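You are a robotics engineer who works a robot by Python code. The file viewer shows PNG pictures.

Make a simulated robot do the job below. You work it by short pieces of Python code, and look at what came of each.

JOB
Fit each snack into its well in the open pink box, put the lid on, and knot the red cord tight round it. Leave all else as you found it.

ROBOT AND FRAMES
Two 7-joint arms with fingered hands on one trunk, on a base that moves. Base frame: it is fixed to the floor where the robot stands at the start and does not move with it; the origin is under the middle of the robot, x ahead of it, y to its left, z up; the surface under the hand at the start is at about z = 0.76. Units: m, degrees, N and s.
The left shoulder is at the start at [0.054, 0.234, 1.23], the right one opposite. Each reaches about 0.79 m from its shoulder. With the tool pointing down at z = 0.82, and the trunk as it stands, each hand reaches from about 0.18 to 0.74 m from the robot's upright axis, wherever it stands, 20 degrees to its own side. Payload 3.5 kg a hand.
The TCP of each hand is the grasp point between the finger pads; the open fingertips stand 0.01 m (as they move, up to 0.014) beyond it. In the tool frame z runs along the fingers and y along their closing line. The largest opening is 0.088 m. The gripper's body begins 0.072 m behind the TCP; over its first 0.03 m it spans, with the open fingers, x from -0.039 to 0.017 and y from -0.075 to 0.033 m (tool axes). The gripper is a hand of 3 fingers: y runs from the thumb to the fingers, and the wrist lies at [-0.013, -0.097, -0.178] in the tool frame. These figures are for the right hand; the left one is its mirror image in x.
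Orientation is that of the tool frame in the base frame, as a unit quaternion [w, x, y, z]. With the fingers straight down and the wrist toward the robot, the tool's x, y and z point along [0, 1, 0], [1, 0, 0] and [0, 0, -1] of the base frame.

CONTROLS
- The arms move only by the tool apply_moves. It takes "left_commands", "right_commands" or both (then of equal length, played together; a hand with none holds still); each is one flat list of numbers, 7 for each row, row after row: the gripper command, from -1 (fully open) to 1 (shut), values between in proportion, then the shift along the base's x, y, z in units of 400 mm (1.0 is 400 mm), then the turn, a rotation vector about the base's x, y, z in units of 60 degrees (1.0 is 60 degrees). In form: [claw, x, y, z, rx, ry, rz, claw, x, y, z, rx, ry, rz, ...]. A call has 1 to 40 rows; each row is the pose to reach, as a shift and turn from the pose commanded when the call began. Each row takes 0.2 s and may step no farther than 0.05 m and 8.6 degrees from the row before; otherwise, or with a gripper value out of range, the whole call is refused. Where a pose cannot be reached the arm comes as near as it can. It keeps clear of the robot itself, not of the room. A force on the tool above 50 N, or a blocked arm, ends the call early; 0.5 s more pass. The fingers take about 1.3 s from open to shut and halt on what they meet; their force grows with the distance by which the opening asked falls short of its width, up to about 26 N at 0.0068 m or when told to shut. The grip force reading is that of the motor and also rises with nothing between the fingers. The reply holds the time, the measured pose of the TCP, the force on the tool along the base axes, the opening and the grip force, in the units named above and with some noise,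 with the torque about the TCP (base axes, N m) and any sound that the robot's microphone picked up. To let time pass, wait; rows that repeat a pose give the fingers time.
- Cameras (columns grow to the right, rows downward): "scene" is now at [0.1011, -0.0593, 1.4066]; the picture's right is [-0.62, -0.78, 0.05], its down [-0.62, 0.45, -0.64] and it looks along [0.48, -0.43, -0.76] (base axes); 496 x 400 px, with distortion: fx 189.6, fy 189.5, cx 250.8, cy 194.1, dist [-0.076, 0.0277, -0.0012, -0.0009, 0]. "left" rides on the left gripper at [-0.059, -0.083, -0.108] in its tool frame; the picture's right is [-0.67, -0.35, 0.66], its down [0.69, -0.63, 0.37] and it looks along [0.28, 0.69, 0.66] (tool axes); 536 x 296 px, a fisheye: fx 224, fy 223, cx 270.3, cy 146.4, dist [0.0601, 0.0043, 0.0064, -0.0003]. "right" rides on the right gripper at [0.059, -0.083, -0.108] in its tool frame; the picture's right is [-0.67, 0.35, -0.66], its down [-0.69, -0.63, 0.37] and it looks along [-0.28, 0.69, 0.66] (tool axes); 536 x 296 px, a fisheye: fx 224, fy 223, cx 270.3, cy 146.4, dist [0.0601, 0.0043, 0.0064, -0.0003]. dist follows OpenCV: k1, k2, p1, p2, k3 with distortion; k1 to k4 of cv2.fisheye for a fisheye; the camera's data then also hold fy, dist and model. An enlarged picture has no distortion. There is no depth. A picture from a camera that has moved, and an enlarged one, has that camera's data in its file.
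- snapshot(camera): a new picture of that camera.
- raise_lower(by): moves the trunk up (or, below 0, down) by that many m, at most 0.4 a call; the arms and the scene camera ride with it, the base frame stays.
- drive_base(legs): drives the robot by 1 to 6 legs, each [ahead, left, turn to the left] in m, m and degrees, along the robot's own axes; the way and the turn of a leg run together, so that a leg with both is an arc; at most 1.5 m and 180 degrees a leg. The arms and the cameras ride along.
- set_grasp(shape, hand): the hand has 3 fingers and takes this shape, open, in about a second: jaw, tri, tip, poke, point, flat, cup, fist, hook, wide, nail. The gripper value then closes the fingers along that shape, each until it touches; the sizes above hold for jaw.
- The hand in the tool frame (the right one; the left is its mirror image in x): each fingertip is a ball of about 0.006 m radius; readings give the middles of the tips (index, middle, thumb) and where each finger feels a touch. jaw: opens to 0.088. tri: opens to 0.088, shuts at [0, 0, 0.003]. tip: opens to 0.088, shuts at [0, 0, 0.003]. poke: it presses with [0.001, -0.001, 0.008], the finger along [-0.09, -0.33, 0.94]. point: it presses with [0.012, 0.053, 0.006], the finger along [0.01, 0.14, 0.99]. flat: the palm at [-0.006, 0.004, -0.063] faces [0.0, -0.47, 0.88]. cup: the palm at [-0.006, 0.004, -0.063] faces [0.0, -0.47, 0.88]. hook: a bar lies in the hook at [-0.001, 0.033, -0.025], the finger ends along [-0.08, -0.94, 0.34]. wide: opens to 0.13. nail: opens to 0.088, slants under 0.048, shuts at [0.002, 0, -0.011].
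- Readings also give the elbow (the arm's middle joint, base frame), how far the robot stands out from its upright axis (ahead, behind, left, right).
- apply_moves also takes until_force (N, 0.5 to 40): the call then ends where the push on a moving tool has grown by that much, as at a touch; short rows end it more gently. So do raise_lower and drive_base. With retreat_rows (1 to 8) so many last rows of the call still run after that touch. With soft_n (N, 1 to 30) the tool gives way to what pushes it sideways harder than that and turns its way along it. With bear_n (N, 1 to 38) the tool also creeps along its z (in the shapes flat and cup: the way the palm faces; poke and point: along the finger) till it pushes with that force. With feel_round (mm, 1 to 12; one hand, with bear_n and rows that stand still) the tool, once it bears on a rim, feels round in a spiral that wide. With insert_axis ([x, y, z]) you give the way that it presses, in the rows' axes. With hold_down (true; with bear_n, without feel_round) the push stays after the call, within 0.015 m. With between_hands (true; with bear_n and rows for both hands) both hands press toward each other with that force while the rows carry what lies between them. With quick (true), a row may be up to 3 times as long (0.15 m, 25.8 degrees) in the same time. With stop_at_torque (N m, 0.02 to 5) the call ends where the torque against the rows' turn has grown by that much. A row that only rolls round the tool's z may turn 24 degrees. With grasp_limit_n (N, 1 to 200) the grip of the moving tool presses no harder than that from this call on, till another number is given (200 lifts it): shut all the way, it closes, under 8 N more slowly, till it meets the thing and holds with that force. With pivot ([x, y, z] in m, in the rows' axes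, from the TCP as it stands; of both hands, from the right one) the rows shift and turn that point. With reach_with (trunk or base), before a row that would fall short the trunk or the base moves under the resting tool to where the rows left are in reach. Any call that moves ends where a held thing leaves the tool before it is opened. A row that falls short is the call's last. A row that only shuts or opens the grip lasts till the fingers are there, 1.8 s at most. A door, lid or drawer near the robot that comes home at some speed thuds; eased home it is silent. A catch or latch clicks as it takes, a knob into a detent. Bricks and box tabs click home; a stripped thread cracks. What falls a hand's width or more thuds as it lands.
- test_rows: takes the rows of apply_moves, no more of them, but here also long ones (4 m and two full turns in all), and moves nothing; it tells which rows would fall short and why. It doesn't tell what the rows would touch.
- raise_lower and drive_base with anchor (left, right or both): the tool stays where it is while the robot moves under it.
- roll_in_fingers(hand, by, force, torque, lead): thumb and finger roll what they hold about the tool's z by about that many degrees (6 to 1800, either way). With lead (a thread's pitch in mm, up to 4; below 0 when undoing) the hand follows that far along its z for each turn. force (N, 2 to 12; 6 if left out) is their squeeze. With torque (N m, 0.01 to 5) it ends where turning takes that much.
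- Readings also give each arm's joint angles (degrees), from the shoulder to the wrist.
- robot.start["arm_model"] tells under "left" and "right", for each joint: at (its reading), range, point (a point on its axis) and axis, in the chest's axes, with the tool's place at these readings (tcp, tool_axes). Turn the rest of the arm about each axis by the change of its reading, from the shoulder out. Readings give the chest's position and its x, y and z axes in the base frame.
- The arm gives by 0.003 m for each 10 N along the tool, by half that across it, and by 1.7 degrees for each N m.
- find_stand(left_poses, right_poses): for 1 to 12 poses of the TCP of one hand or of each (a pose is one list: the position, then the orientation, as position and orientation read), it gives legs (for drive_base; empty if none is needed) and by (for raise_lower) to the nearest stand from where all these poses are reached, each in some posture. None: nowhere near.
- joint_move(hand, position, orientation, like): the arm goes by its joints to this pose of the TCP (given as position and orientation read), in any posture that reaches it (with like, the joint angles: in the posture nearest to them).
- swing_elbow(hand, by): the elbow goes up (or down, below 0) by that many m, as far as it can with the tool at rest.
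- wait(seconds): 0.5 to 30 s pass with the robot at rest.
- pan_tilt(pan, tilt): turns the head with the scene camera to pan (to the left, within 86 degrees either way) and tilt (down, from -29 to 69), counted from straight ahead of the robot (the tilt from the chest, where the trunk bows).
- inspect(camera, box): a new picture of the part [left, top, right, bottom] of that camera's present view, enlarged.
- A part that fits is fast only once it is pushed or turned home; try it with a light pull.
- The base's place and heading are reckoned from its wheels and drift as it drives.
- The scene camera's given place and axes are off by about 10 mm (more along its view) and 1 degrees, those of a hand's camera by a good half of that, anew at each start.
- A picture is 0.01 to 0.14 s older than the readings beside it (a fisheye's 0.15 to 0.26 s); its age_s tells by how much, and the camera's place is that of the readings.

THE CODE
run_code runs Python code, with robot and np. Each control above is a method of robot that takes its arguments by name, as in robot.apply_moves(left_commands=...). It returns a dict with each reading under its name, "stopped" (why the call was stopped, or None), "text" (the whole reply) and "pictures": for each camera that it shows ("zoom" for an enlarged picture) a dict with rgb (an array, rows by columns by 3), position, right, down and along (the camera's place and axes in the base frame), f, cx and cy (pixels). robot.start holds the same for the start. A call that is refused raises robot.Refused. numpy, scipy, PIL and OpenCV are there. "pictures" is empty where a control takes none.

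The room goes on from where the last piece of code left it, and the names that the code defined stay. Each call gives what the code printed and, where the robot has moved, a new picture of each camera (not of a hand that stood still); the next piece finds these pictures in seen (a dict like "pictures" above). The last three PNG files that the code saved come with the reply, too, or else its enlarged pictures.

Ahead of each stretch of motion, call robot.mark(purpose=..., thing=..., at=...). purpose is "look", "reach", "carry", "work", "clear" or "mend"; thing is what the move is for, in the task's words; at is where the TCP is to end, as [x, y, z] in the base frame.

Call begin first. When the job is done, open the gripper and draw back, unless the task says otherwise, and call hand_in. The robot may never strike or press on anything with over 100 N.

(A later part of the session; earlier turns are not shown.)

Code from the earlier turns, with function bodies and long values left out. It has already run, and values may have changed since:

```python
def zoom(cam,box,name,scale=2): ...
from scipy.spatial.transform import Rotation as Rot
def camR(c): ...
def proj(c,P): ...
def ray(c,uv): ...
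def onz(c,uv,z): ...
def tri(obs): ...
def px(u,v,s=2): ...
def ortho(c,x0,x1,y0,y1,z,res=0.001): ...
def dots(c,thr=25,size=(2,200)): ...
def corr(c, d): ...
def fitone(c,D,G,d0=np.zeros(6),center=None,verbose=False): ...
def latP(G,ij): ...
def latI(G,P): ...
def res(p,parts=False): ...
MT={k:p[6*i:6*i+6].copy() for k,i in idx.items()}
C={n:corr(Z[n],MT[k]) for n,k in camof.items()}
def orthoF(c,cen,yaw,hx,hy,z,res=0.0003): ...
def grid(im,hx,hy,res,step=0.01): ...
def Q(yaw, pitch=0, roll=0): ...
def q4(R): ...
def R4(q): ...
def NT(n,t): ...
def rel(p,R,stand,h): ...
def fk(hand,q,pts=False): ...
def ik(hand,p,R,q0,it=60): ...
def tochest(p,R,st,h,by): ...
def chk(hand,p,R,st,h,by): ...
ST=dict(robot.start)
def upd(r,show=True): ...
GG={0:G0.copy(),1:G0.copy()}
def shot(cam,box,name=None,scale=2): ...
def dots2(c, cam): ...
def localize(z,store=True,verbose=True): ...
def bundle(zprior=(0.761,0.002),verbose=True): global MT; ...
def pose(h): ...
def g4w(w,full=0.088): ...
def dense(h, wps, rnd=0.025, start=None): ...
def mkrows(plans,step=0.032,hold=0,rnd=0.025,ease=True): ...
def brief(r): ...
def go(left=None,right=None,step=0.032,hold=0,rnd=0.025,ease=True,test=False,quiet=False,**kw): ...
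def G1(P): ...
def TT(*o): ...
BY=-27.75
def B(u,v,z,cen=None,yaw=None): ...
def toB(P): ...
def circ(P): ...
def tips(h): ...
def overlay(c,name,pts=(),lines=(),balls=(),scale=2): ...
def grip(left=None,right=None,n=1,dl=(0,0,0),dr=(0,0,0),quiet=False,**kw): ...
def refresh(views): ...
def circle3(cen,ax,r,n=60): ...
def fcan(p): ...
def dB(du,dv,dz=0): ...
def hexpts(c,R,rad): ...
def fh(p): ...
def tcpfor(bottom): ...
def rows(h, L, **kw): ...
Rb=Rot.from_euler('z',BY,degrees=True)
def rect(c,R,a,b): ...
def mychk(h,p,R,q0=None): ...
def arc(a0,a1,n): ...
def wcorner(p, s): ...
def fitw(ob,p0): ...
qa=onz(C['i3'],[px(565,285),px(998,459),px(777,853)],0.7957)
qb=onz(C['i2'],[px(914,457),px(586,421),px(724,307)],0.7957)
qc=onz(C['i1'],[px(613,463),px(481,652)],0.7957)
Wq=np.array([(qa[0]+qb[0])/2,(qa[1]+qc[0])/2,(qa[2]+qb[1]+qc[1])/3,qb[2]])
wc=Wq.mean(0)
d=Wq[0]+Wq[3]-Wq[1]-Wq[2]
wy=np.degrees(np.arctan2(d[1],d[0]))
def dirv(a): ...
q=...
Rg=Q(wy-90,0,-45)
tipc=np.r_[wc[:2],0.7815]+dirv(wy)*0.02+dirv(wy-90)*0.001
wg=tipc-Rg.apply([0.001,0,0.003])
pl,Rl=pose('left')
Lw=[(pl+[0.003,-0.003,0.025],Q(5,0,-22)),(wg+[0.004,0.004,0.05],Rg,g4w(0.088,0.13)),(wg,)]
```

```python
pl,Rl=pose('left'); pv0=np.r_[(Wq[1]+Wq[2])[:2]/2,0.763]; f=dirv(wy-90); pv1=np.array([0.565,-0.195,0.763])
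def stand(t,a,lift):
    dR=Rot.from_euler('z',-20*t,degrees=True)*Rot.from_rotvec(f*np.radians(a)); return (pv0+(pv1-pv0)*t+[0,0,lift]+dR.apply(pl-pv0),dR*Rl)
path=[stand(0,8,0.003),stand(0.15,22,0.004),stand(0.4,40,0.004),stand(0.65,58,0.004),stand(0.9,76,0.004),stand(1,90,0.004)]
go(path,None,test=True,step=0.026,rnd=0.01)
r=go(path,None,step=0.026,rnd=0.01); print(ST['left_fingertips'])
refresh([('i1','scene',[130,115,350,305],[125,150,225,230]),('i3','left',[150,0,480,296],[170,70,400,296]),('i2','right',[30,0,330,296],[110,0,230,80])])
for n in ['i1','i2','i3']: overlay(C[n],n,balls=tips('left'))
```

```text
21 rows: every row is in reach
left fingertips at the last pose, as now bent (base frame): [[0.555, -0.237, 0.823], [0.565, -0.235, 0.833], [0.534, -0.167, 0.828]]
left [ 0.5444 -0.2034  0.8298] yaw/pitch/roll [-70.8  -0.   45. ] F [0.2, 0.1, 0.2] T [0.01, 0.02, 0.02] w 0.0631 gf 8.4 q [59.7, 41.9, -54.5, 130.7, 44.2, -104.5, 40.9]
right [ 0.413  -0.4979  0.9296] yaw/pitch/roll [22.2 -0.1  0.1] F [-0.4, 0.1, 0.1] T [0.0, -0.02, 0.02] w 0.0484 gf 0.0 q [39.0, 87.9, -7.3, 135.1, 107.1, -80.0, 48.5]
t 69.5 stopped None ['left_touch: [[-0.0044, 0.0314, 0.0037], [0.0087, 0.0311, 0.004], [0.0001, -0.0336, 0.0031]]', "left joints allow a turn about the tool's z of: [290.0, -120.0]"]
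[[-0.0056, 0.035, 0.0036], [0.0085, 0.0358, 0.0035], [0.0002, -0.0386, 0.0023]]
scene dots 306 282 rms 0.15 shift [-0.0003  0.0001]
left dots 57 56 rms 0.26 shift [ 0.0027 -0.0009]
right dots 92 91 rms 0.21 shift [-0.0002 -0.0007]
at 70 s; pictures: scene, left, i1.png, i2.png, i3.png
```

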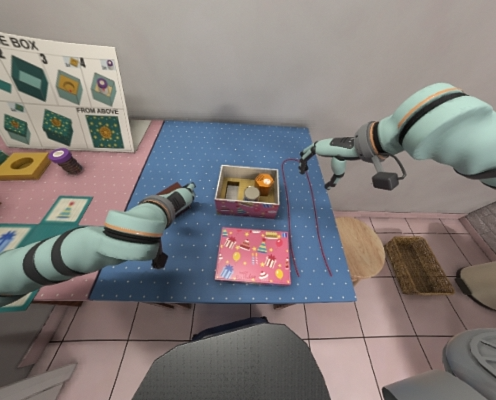

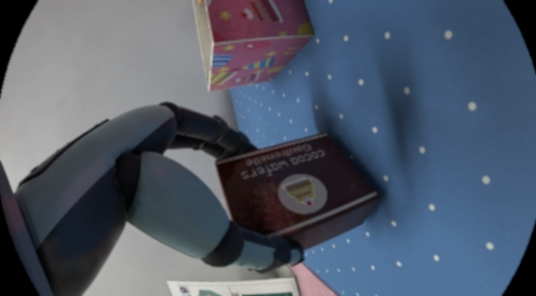

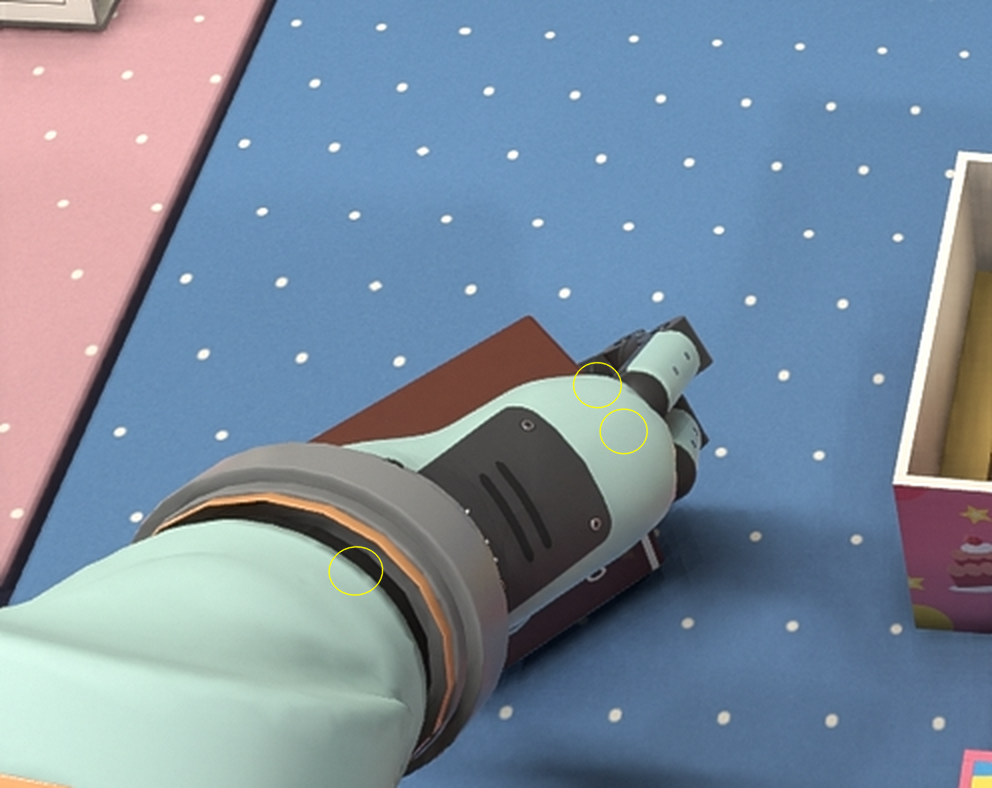

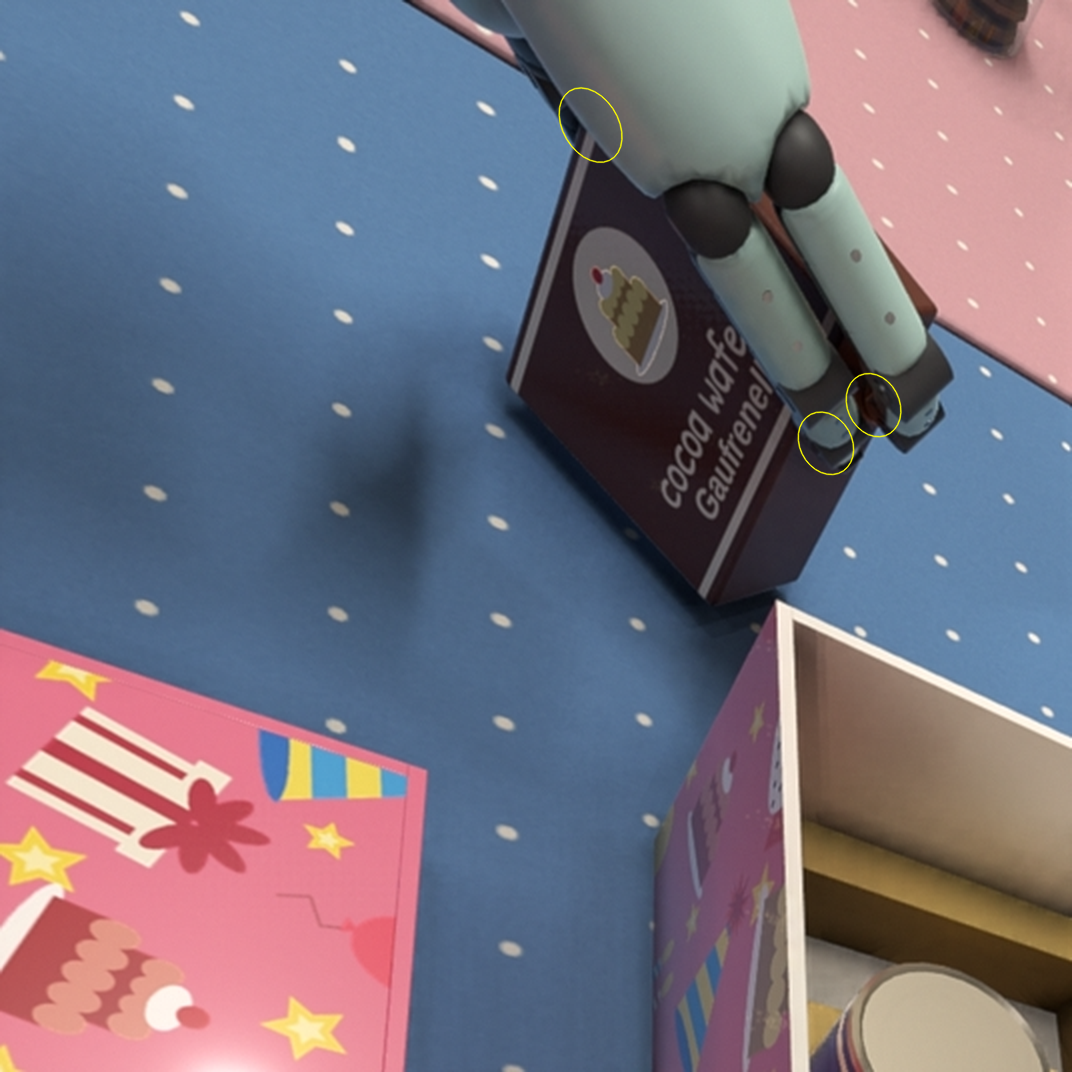

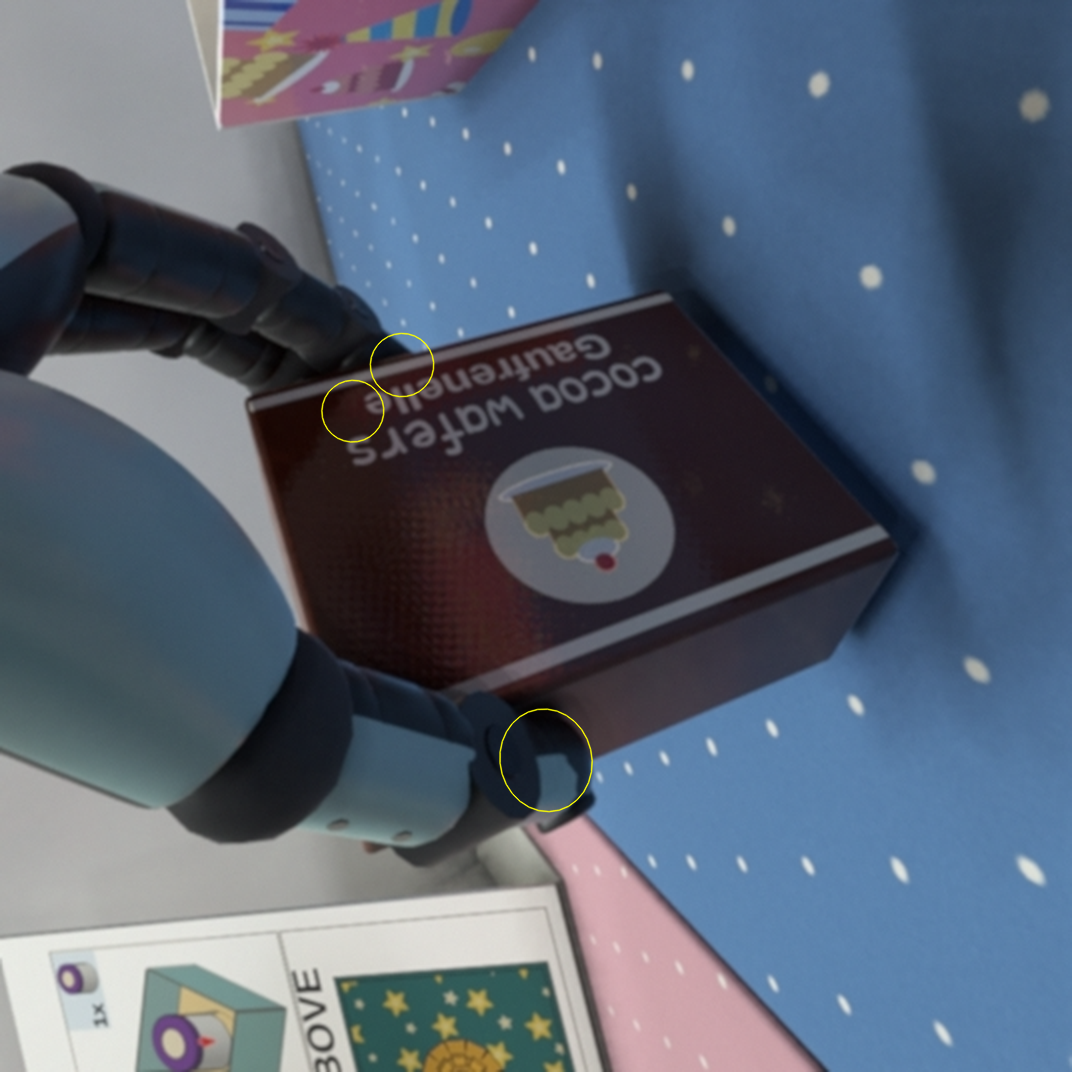

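```python
r=rows('left',[(None,(0,0,-z),(0,0,0)) for z in (0.002,0.004,0.006,0.008)],until_force=2)
r=grip(left=g4w(0.092,0.13),quiet=True)
pl,Rl=pose('left'); sc=np.array([0.5496,-0.2004,0.804])
R2=Q(19,0,-62); tip2=sc+dirv(109)*(0.0322-0.015); g2=tip2-R2.apply([0.002,0,0.003])
pre=g2+dirv(109)*0.045+[0,0,0.03]
Lw=[(pl+dirv(199)*0.025+[0,0,0.05],),(g2+dirv(109)*0.03+[0,0,0.085],Q(-20,0,-15),g4w(0.06,0.13)),(pre,R2)]
go(Lw+[(g2,)],None,test=True,step=0.04)
robot.mark(purpose='mend',thing='wafer box',at=[float(x) for x in g2])
r=go(Lw,None,step=0.032)
refresh([('i1','scene',[130,115,350,305],[125,150,225,230]),('i3','left',[150,0,480,296],[200,70,430,296]),('i2','right',[30,0,330,296],[110,0,230,80])])
for n in ['i1','i2','i3']: overlay(C[n],n,balls=tips('left'))
```

```text
left [ 0.5445 -0.2037  0.8212] yaw/pitch/roll [-71.   -0.1  44.8] F [0.0, 1.1, 0.8] T [-0.05, 0.01, 0.02] w 0.0615 gf 7.7 q [59.0, 41.8, -55.2, 130.2, 42.5, -103.2, 40.6]
right [ 0.4129 -0.4978  0.9297] yaw/pitch/roll [22.2 -0.1  0.1] F [-0.2, 0.6, 1.1] T [-0.02, -0.03, 0.03] w 0.0484 gf 0.1 q [39.0, 87.9, -7.3, 135.1, 107.1, -80.0, 48.5]
t 70.5 stopped None ['left_touch: [[-0.0058, 0.0308, 0.0024], [0.0091, 0.0308, 0.0026], [0.0009, -0.0341, 0.0038]]', "left joints allow a turn about the tool's z of: [300.0, -110.0]"]
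24 rows: every row is in reach
left fingertips at the last pose, as now bent (base frame): [[0.592, -0.169, 0.812], [0.591, -0.162, 0.798], [0.494, -0.199, 0.809]]
left [ 0.5285 -0.139   0.8386] yaw/pitch/roll [ 19.1  -0.3 -62. ] F [0.0, -0.1, 0.6] T [0.01, 0.03, 0.0] w 0.0614 gf 0.0 q [9.0, 15.5, -8.3, 139.6, 32.1, -72.7, 97.6]
right [ 0.4129 -0.4979  0.9296] yaw/pitch/roll [22.2 -0.1  0.1] F [0.4, -1.0, -1.2] T [0.03, -0.03, -0.02] w 0.0484 gf 0.1 q [39.2, 87.8, -7.5, 134.9, 107.1, -80.1, 48.5]
t 78.0 stopped None ["left joints allow a turn about the tool's z of: [310.0, -40.0]"]
scene dots 315 299 rms 0.13 shift [-0.0004  0.    ]
left dots 144 144 rms 0.13 shift [-0.0004  0.0025]
right dots 106 99 rms 0.21 shift [-0.0003 -0.0008]
at 78 s; pictures: scene, left, i1.png, i2.png, i3.png
```

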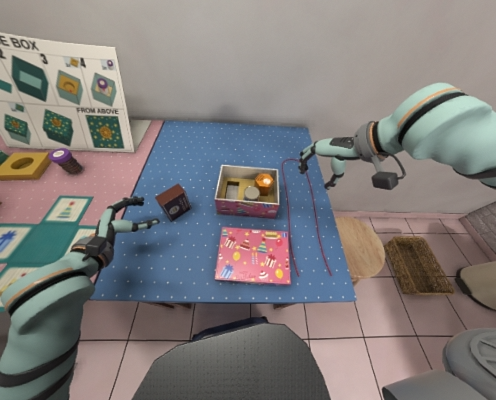

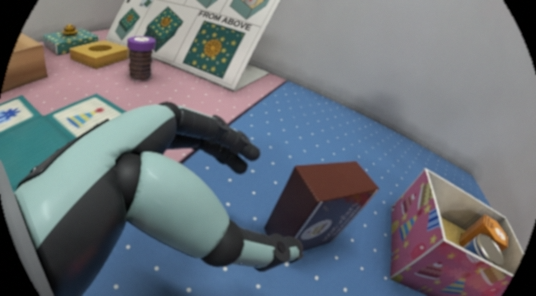

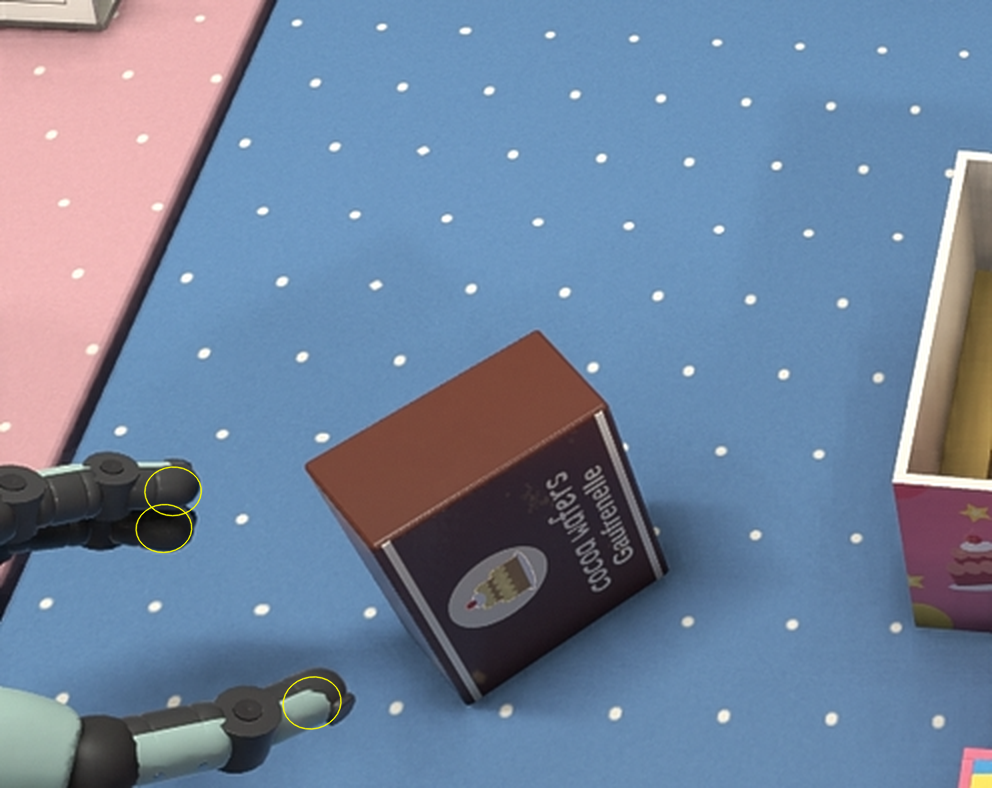

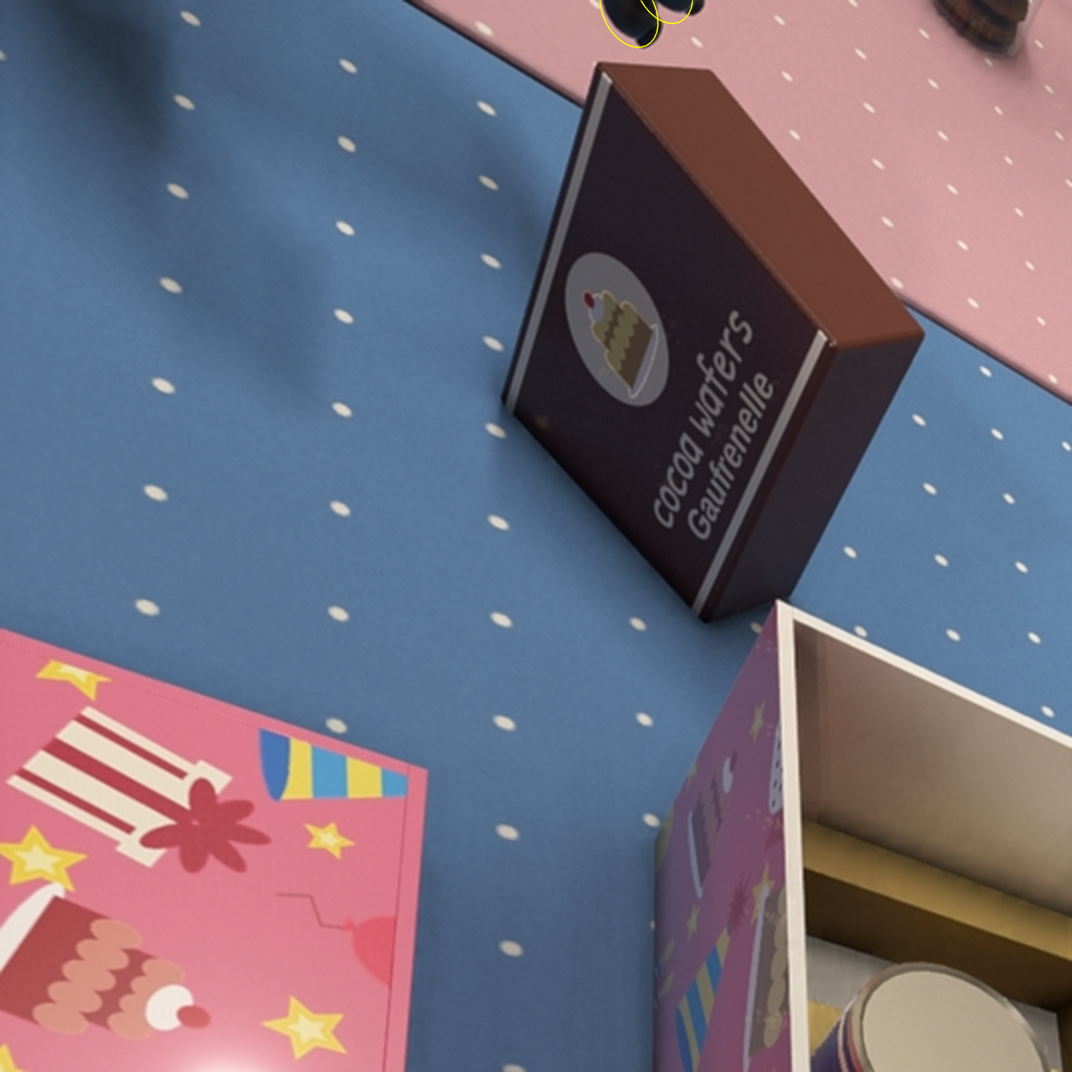

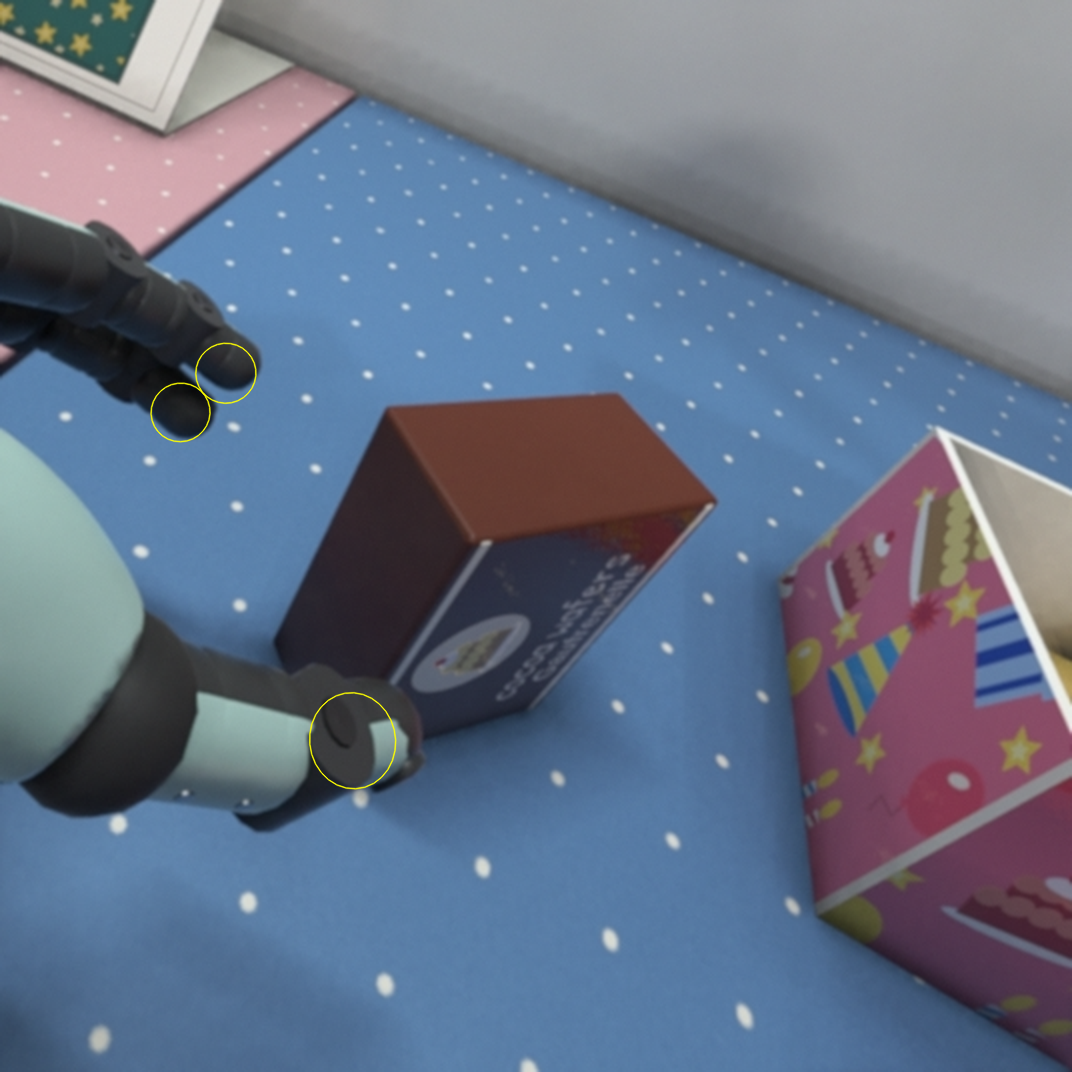

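```python
print(ST['left_elbow'])
E=np.array([TT(*o)[0] for o in [(('i1',537,330),('i2',924,333),('i3',617,393)),(('i1',608,406),('i2',836,347),('i3',717,501)),(('i1',376,550),('i2',599,62),('i3',472,543)),(('i1',305,466),('i2',712,70),('i3',388,407))]]); print(E,E.mean(0))
d=E[2]+E[3]-E[0]-E[1]; ty=np.degrees(np.arctan2(d[1],d[0])); print(ty,np.linalg.norm(d)/2)
sc=np.r_[E.mean(0)[:2],0.804]; R2=Q(ty-90,0,-62); tip2=sc+dirv(ty)*(0.0322-0.0155)+dirv(ty-90)*0.001; g2=tip2-R2.apply([0.002,0,0.003])
r=go([(g2+dirv(ty)*0.02+[0,0,0.008],R2,g4w(0.052,0.13)),(g2,)],None,step=0.02); print(g2,ST['left_fingertips'],ST['left_elbow'])
refresh([('i1','scene',[130,115,350,305],[125,150,225,230]),('i3','left',[150,0,480,296],[170,70,400,296])])
for n in ['i1','i3']: overlay(C[n],n,balls=tips('left'),lines=[np.r_[E,E[:1]]])
```

```text
[0.1855, 0.1178, 0.7498]
[[ 0.5774 -0.2246  0.846 ]
 [ 0.5468 -0.2356  0.8458]
 [ 0.5251 -0.1746  0.846 ]
 [ 0.5559 -0.1636  0.8462]] [ 0.5513 -0.1996  0.846 ]
109.52055460791958 0.06462751209155844
left [ 0.5454 -0.1829  0.8076] yaw/pitch/roll [ 19.7  -0.1 -61.7] F [0.5, 0.3, 0.7] T [0.0, -0.02, 0.0] w 0.053 gf 0.1 q [12.3, 11.9, -15.4, 130.5, 20.6, -66.1, 98.8]
right [ 0.4128 -0.4981  0.9296] yaw/pitch/roll [22.2 -0.1  0.1] F [-0.6, -0.1, -0.4] T [0.0, 0.0, 0.02] w 0.0484 gf 0.1 q [39.2, 87.9, -7.4, 135.0, 107.2, -80.1, 48.5]
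t 79.2 stopped None ["left joints allow a turn about the tool's z of: [300.0, -30.0]"]
[ 0.5461 -0.1819  0.8072] [[-0.0045, 0.0322, 0.0027], [0.009, 0.0328, 0.0034], [-0.0006, -0.0322, 0.0039]] [0.1919, 0.0935, 0.7489]
scene dots 315 289 rms 0.15 shift [-0.0003  0.    ]
left dots 115 113 rms 0.14 shift [ 0.0025 -0.0011]
at 79 s; pictures: scene, left, i1.png, i3.png
```

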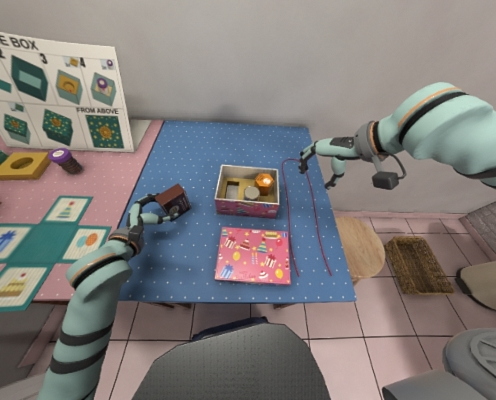

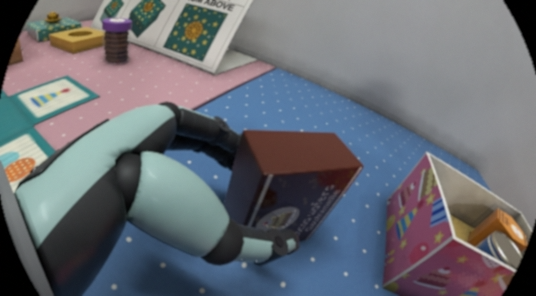

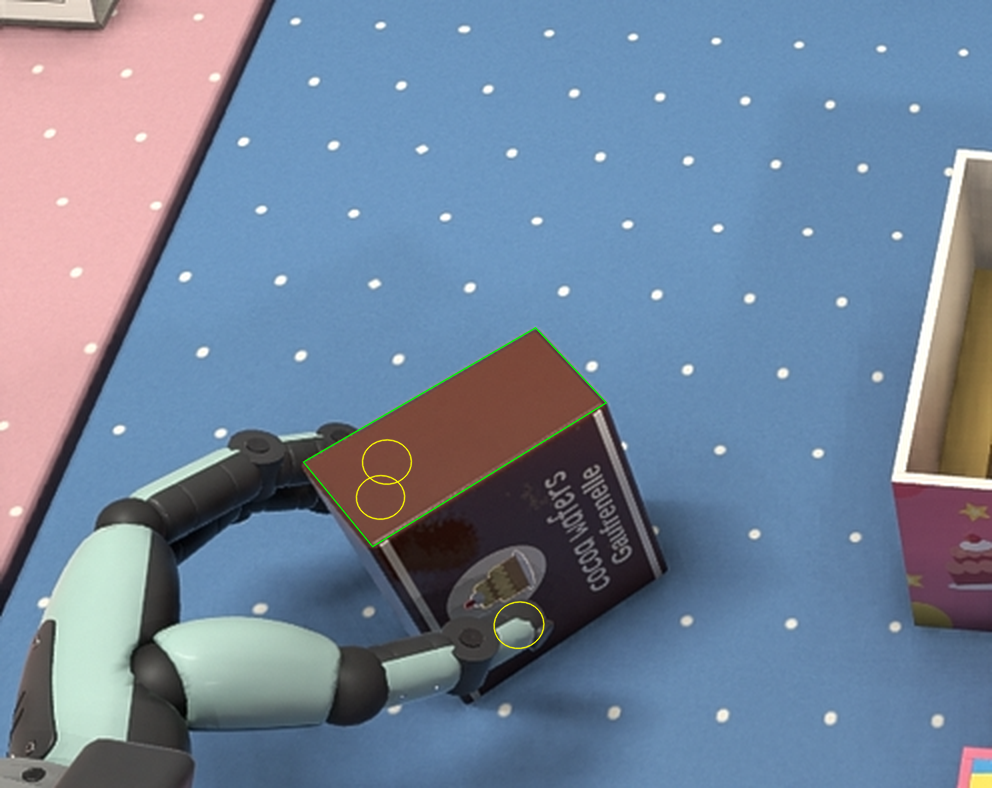

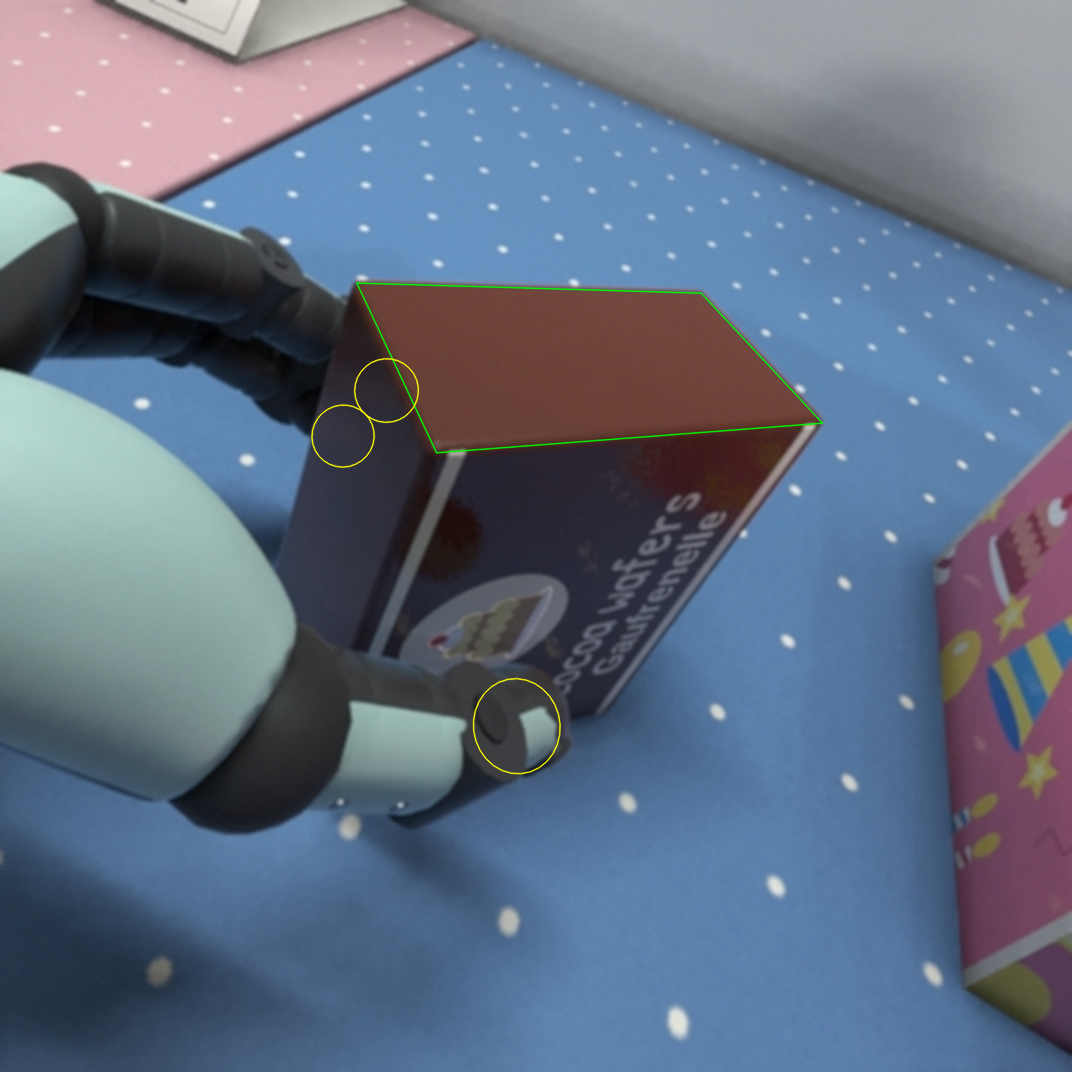

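```python
r=grip(left=1,n=3,grasp_limit_n=6); print(ST['left_fingertips'])
a0=shot('left',[170,70,400,296],'j1')
pl,Rl=pose('left'); f=dirv(ty-90)
def roll2(a,dz,dyaw=0,d=(0,0,0)): return (pl+[0,0,dz]+np.array(d),Rot.from_euler('z',dyaw,degrees=True)*Rot.from_rotvec(f*np.radians(a))*Rl)
# lowest corner of the box for a roll a about the grip line
low=lambda a: 0.0412*np.cos(np.radians(a))+0.049*np.sin(np.radians(a))
r=go([roll2(3,0.008),roll2(15,low(15)-0.0412+0.006)],None,step=0.015); print(ST['left_fingertips'],ST['left_elbow'])
a1=shot('left',[170,70,400,296],'j2')
```

```text
left [ 0.5455 -0.1826  0.8077] yaw/pitch/roll [ 19.7  -0.1 -61.7] F [-0.1, 0.1, -0.1] T [0.01, -0.01, 0.01] w 0.0277 gf 5.6 q [12.3, 11.9, -15.4, 130.5, 20.6, -66.2, 98.8]
right [ 0.4129 -0.498   0.9296] yaw/pitch/roll [22.2 -0.1  0.1] F [0.7, -0.6, -0.2] T [0.01, -0.03, -0.02] w 0.0484 gf 0.1 q [39.2, 87.9, -7.4, 135.0, 107.2, -80.1, 48.5]
t 80.8 stopped None ['left_mean force: [-0.04, -0.01, 0.1]', 'left_touch: [[-0.0054, 0.0156, 0.0043], [0.0091, 0.0148, 0.0044], [0.0002, -0.0187, 0.0038]]', 'right_mean force: [0.07, -0.01, -0.03]', "left joints allow a turn about the tool's z of: [300.0, -30.0]"]
[[-0.005, 0.0188, 0.0046], [0.0082, 0.0185, 0.0044], [0.0005, -0.0235, 0.0037]]
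left [ 0.5462 -0.1818  0.8239] yaw/pitch/roll [ 19.5  -0.1 -47. ] F [0.2, -0.4, -0.2] T [-0.01, -0.01, 0.01] w 0.0262 gf 5.6 q [22.7, 12.0, -16.6, 133.7, 29.0, -96.9, 106.1]
right [ 0.4128 -0.4981  0.9296] yaw/pitch/roll [22.2 -0.1  0.1] F [-0.1, -0.1, -1.0] T [-0.03, -0.02, -0.03] w 0.0484 gf 0.0 q [39.2, 88.0, -7.3, 135.0, 107.2, -80.0, 48.5]
t 82.3 stopped None ['left_touch: [[-0.0053, 0.0144, 0.0041], [0.0085, 0.014, 0.004], [-0.0012, -0.0193, 0.0031]]', "left joints allow a turn about the tool's z of: [330.0, -20.0]"]
[[-0.005, 0.0188, 0.0046], [0.0082, 0.0185, 0.0044], [-0.0007, -0.0238, 0.0027]] [0.2495, 0.0757, 0.754]
at 82 s; pictures: scene, left, j1.png, j2.png
```

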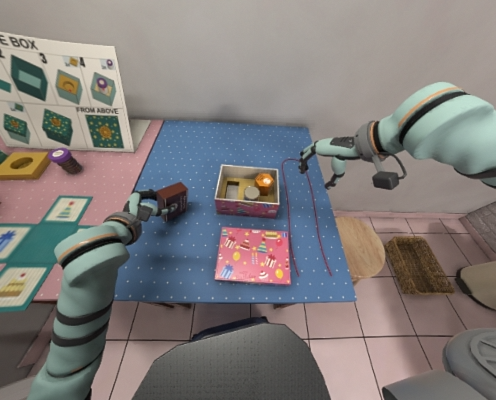

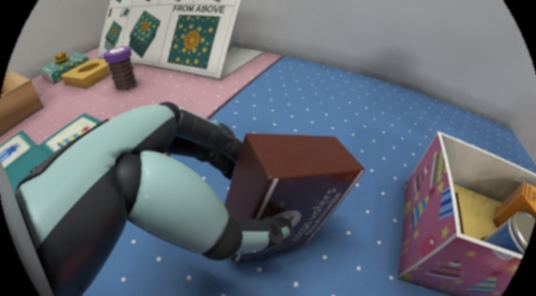

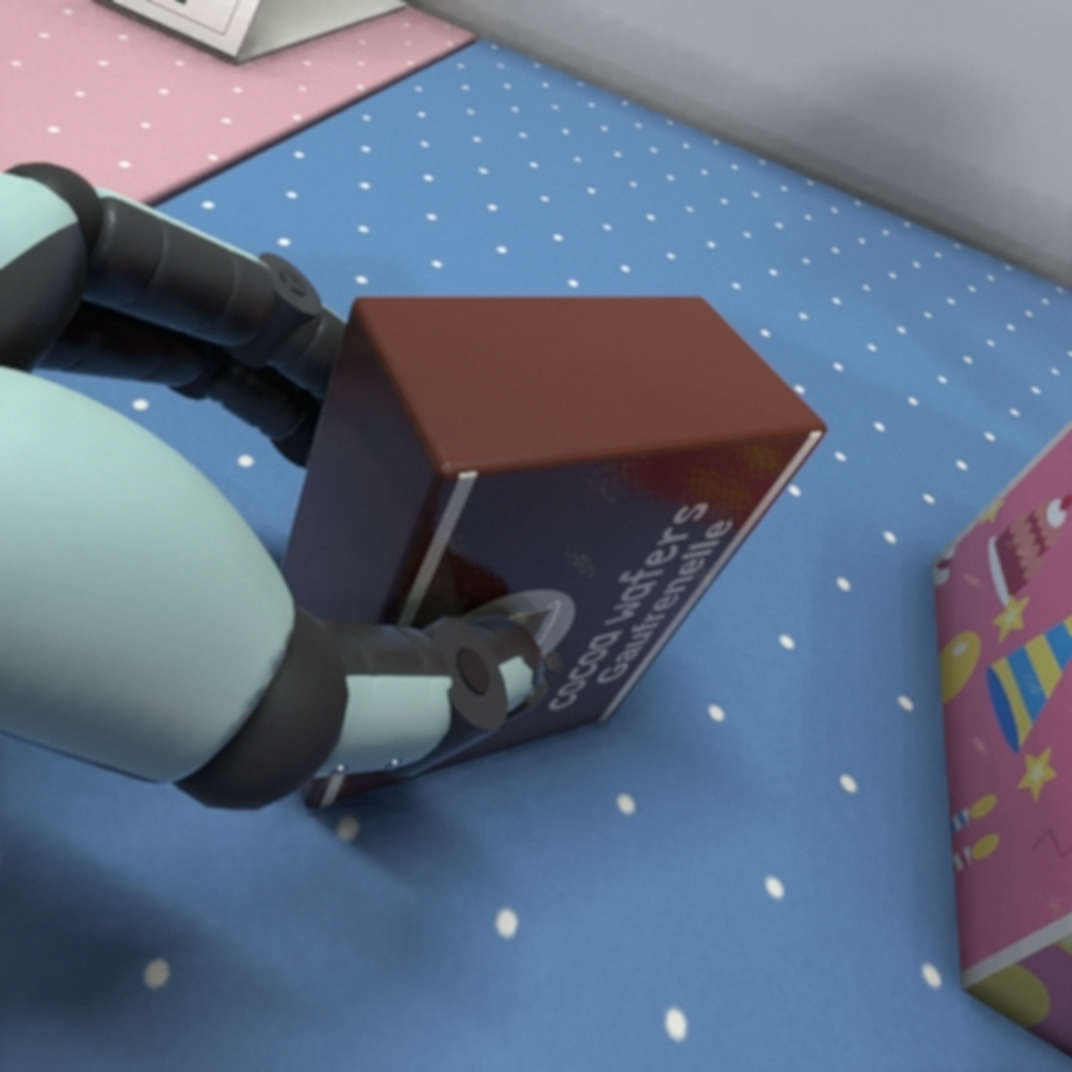

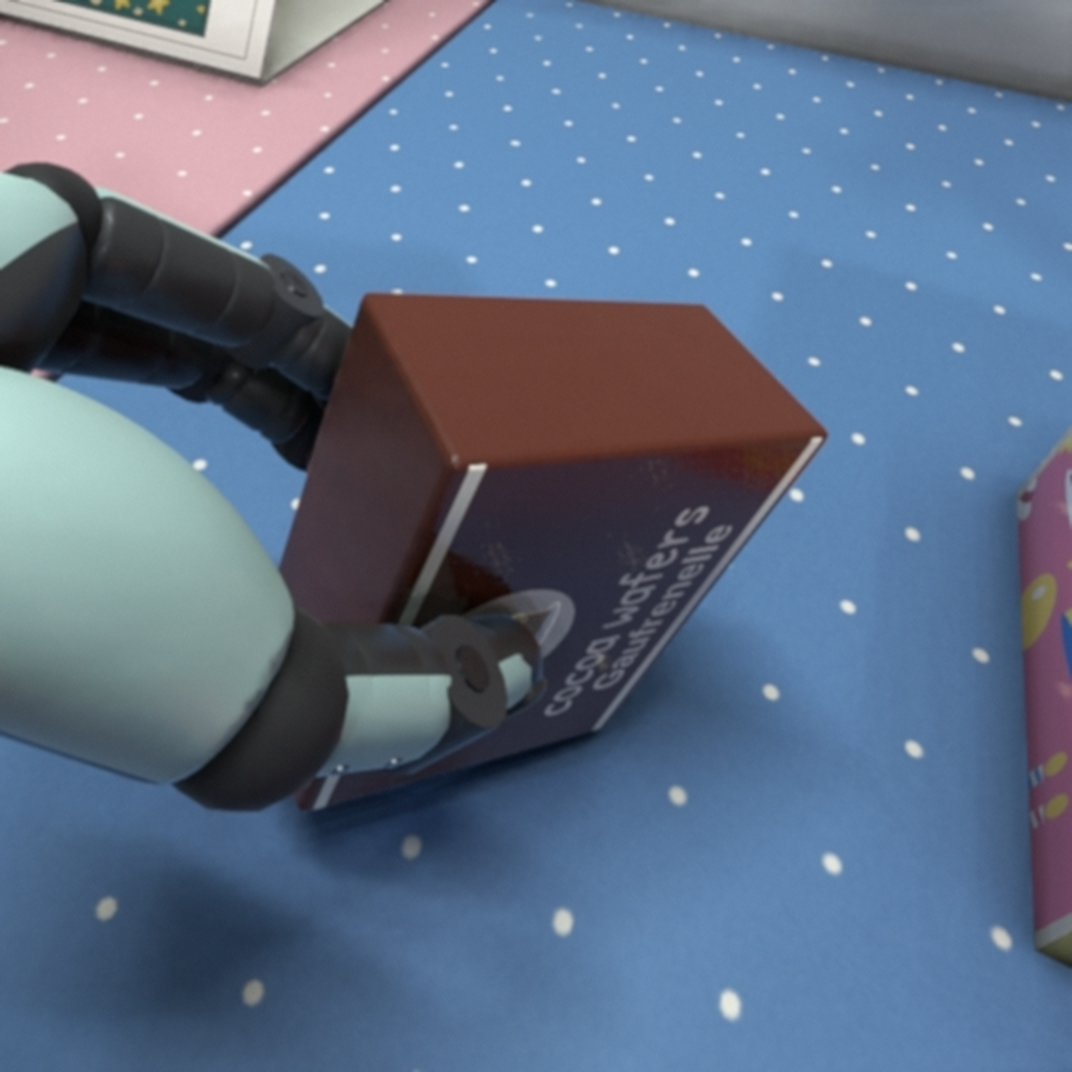

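```python
r=upd(robot.swing_elbow(hand='left',by=0.13),False); brief(r); print(ST['left_elbow'])
path=[roll2(35,low(35)-0.0412+0.008,-15),roll2(60,low(60)-0.0412+0.008,-42),roll2(88,0.022,-70,(0,-0.01,0))]
go(path,None,test=True,step=0.03)
q=None
for p,R in path: q,e,P=mychk('left',p,R,q); print(q.round(0),e,P[3])
```

```text
left [ 0.5465 -0.1816  0.8243] yaw/pitch/roll [ 19.5   0.  -47.2] F [0.8, 0.3, -0.4] T [0.02, 0.02, 0.01] w 0.0266 gf 5.8 q [45.2, 51.0, -46.3, 135.0, 35.2, -93.2, 152.5]
right [ 0.4129 -0.4975  0.9296] yaw/pitch/roll [22.2 -0.1  0.1] F [-0.5, 0.6, -0.2] T [0.01, -0.01, 0.04] w 0.0484 gf 0.1 q [39.1, 87.9, -7.3, 135.1, 107.1, -80.0, 48.5]
t 83.7 stopped None ['left_touch: [[-0.0049, 0.015, 0.0041], [0.0094, 0.014, 0.0044], [-0.0018, -0.0188, 0.0036]]']
[0.3781, 0.1978, 0.8812]
20 rows: every row is in reach
left fingertips at the last pose, as now bent (base frame): [[0.555, -0.21, 0.824], [0.564, -0.201, 0.83], [0.53, -0.176, 0.826]]
[  61.   54.  -49.  131.   62. -100.  135.] 7.997728763661312e-05 [0.4274 0.1829 0.9378]
[  73.   54.  -56.  125.   75. -102.  104.] 3.2932945585580594e-06 [0.4568 0.1562 0.9799]
[  78.   49.  -66.  126.   66. -107.   77.] 9.817275646593741e-05 [0.4698 0.1239 0.983 ]
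at 84 s; pictures: scene
```

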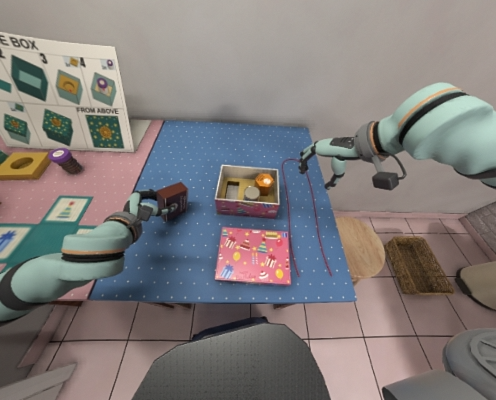

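```python
r=go(path,None,step=0.03); print(ST['left_fingertips'],ST['left_elbow'])
a1=shot('left',[170,70,400,296],'j2')
```

```text
left [ 0.5436 -0.1933  0.8299] yaw/pitch/roll [-50.4   0.1  26.5] F [-0.2, 0.1, -1.3] T [0.0, 0.0, 0.01] w 0.0285 gf 5.9 q [77.7, 48.7, -65.4, 126.8, 66.4, -107.9, 77.7]
right [ 0.413  -0.4979  0.9296] yaw/pitch/roll [22.2 -0.1  0.1] F [0.3, 0.3, 0.2] T [-0.03, -0.03, 0.01] w 0.0484 gf 0.2 q [39.0, 88.0, -7.2, 135.1, 107.1, -80.0, 48.5]
t 87.9 stopped None ['left_touch: [[-0.0037, 0.0139, 0.0036], [0.0087, 0.0138, 0.0038], [0.0, -0.0182, 0.002]]', "left joints allow a turn about the tool's z of: [300.0, -40.0]"]
[[-0.0043, 0.0178, 0.0029], [0.009, 0.0179, 0.0046], [-0.0004, -0.0245, 0.0016]] [0.4653, 0.1231, 0.9851]
at 88 s; pictures: scene, left, j2.png
```

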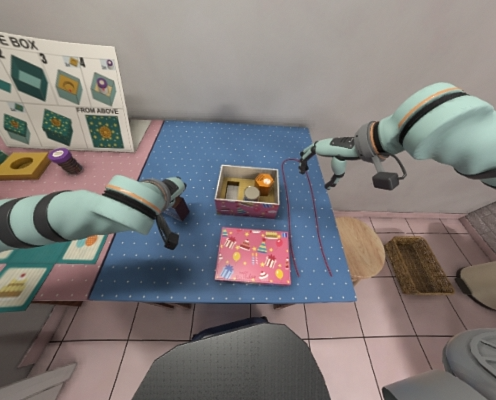

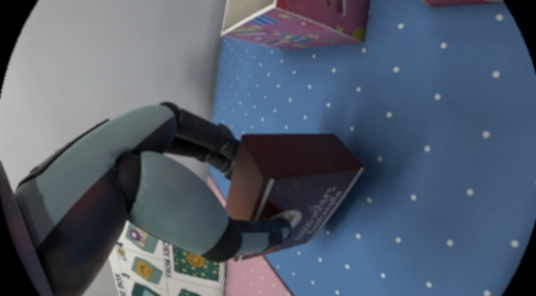

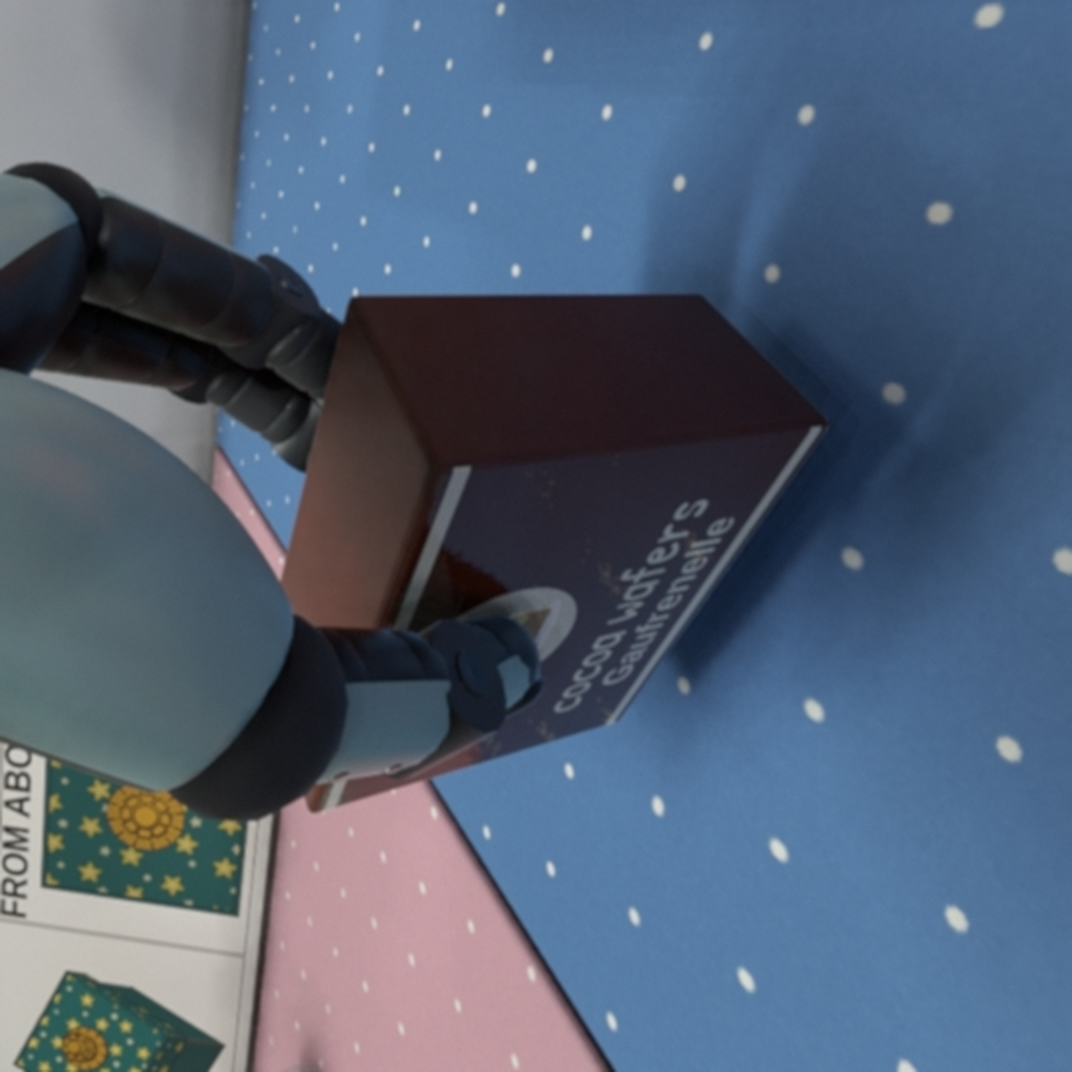

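```python
off=Rl.inv().apply(sc-dirv(ty)*0.0322-dirv(ty-90)*0.0015-pl); Rt=Q(BY-90,0,28.3); print(off)
tw=B(0,0.045,0.847)-Rt.apply(off); p1,_=pose('left')
path=[(p1+[0,-0.02,0.06],Q(-80,0,28)),(tw+dB(0,0.04,0.014),Q(-108,0,28.3)),(tw+[0,0,0.008],Rt),(tw,)]
go(path,None,test=True,step=0.026)
robot.mark(purpose='carry',thing='wafer box',at=[float(x) for x in tw-[0,0,0.065]])
r=go(path,None,step=0.026); print(ST['left_fingertips'],ST['left_elbow'])
wellR=rect(B(0,0.045,0.789),Rb,0.0427,0.018)
refresh([('i1','scene',[130,115,350,305],[190,145,285,221]),('i3','left',[150,0,480,296],[210,100,410,296]),('i2','right',[30,0,330,296],[160,0,310,150])])
for n in ['i1','i2','i3']: overlay(C[n],n,lines=[wellR])
```

```text
[-0.0205 -0.0019  0.0459]
16 rows: every row is in reach
left fingertips at the last pose, as now bent (base frame): [[0.524, -0.369, 0.892], [0.535, -0.375, 0.898], [0.547, -0.333, 0.895]]
left [ 0.5336 -0.3548  0.8974] yaw/pitch/roll [-117.6   -0.    28.2] F [-0.6, 0.6, -1.0] T [0.05, -0.05, -0.01] w 0.0285 gf 6.2 q [87.4, 36.5, -57.4, 100.7, 94.6, -66.9, -17.1]
right [ 0.413  -0.498   0.9296] yaw/pitch/roll [22.2 -0.1  0.1] F [0.5, 1.2, 0.9] T [0.0, -0.03, -0.01] w 0.0484 gf 0.1 q [39.0, 88.0, -7.2, 135.2, 107.1, -80.0, 48.6]
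t 91.6 stopped None ['left_touch: [[-0.0043, 0.0134, 0.0023], [0.0091, 0.0138, 0.004], [-0.0002, -0.0192, 0.0021]]', "left joints allow a turn about the tool's z of: [220.0, -140.0]"]
[[-0.0043, 0.0178, 0.0029], [0.009, 0.0179, 0.0046], [-0.0004, -0.0245, 0.0016]] [0.4874, 0.0476, 1.0102]
scene dots 271 243 rms 0.16 shift [-0.0003  0.0001]
left dots 77 76 rms 0.18 shift [ 0.0016 -0.0003]
right dots 111 102 rms 0.2 shift [-0.0004 -0.0009]
at 92 s; pictures: scene, left, i1.png, i2.png, i3.png
```

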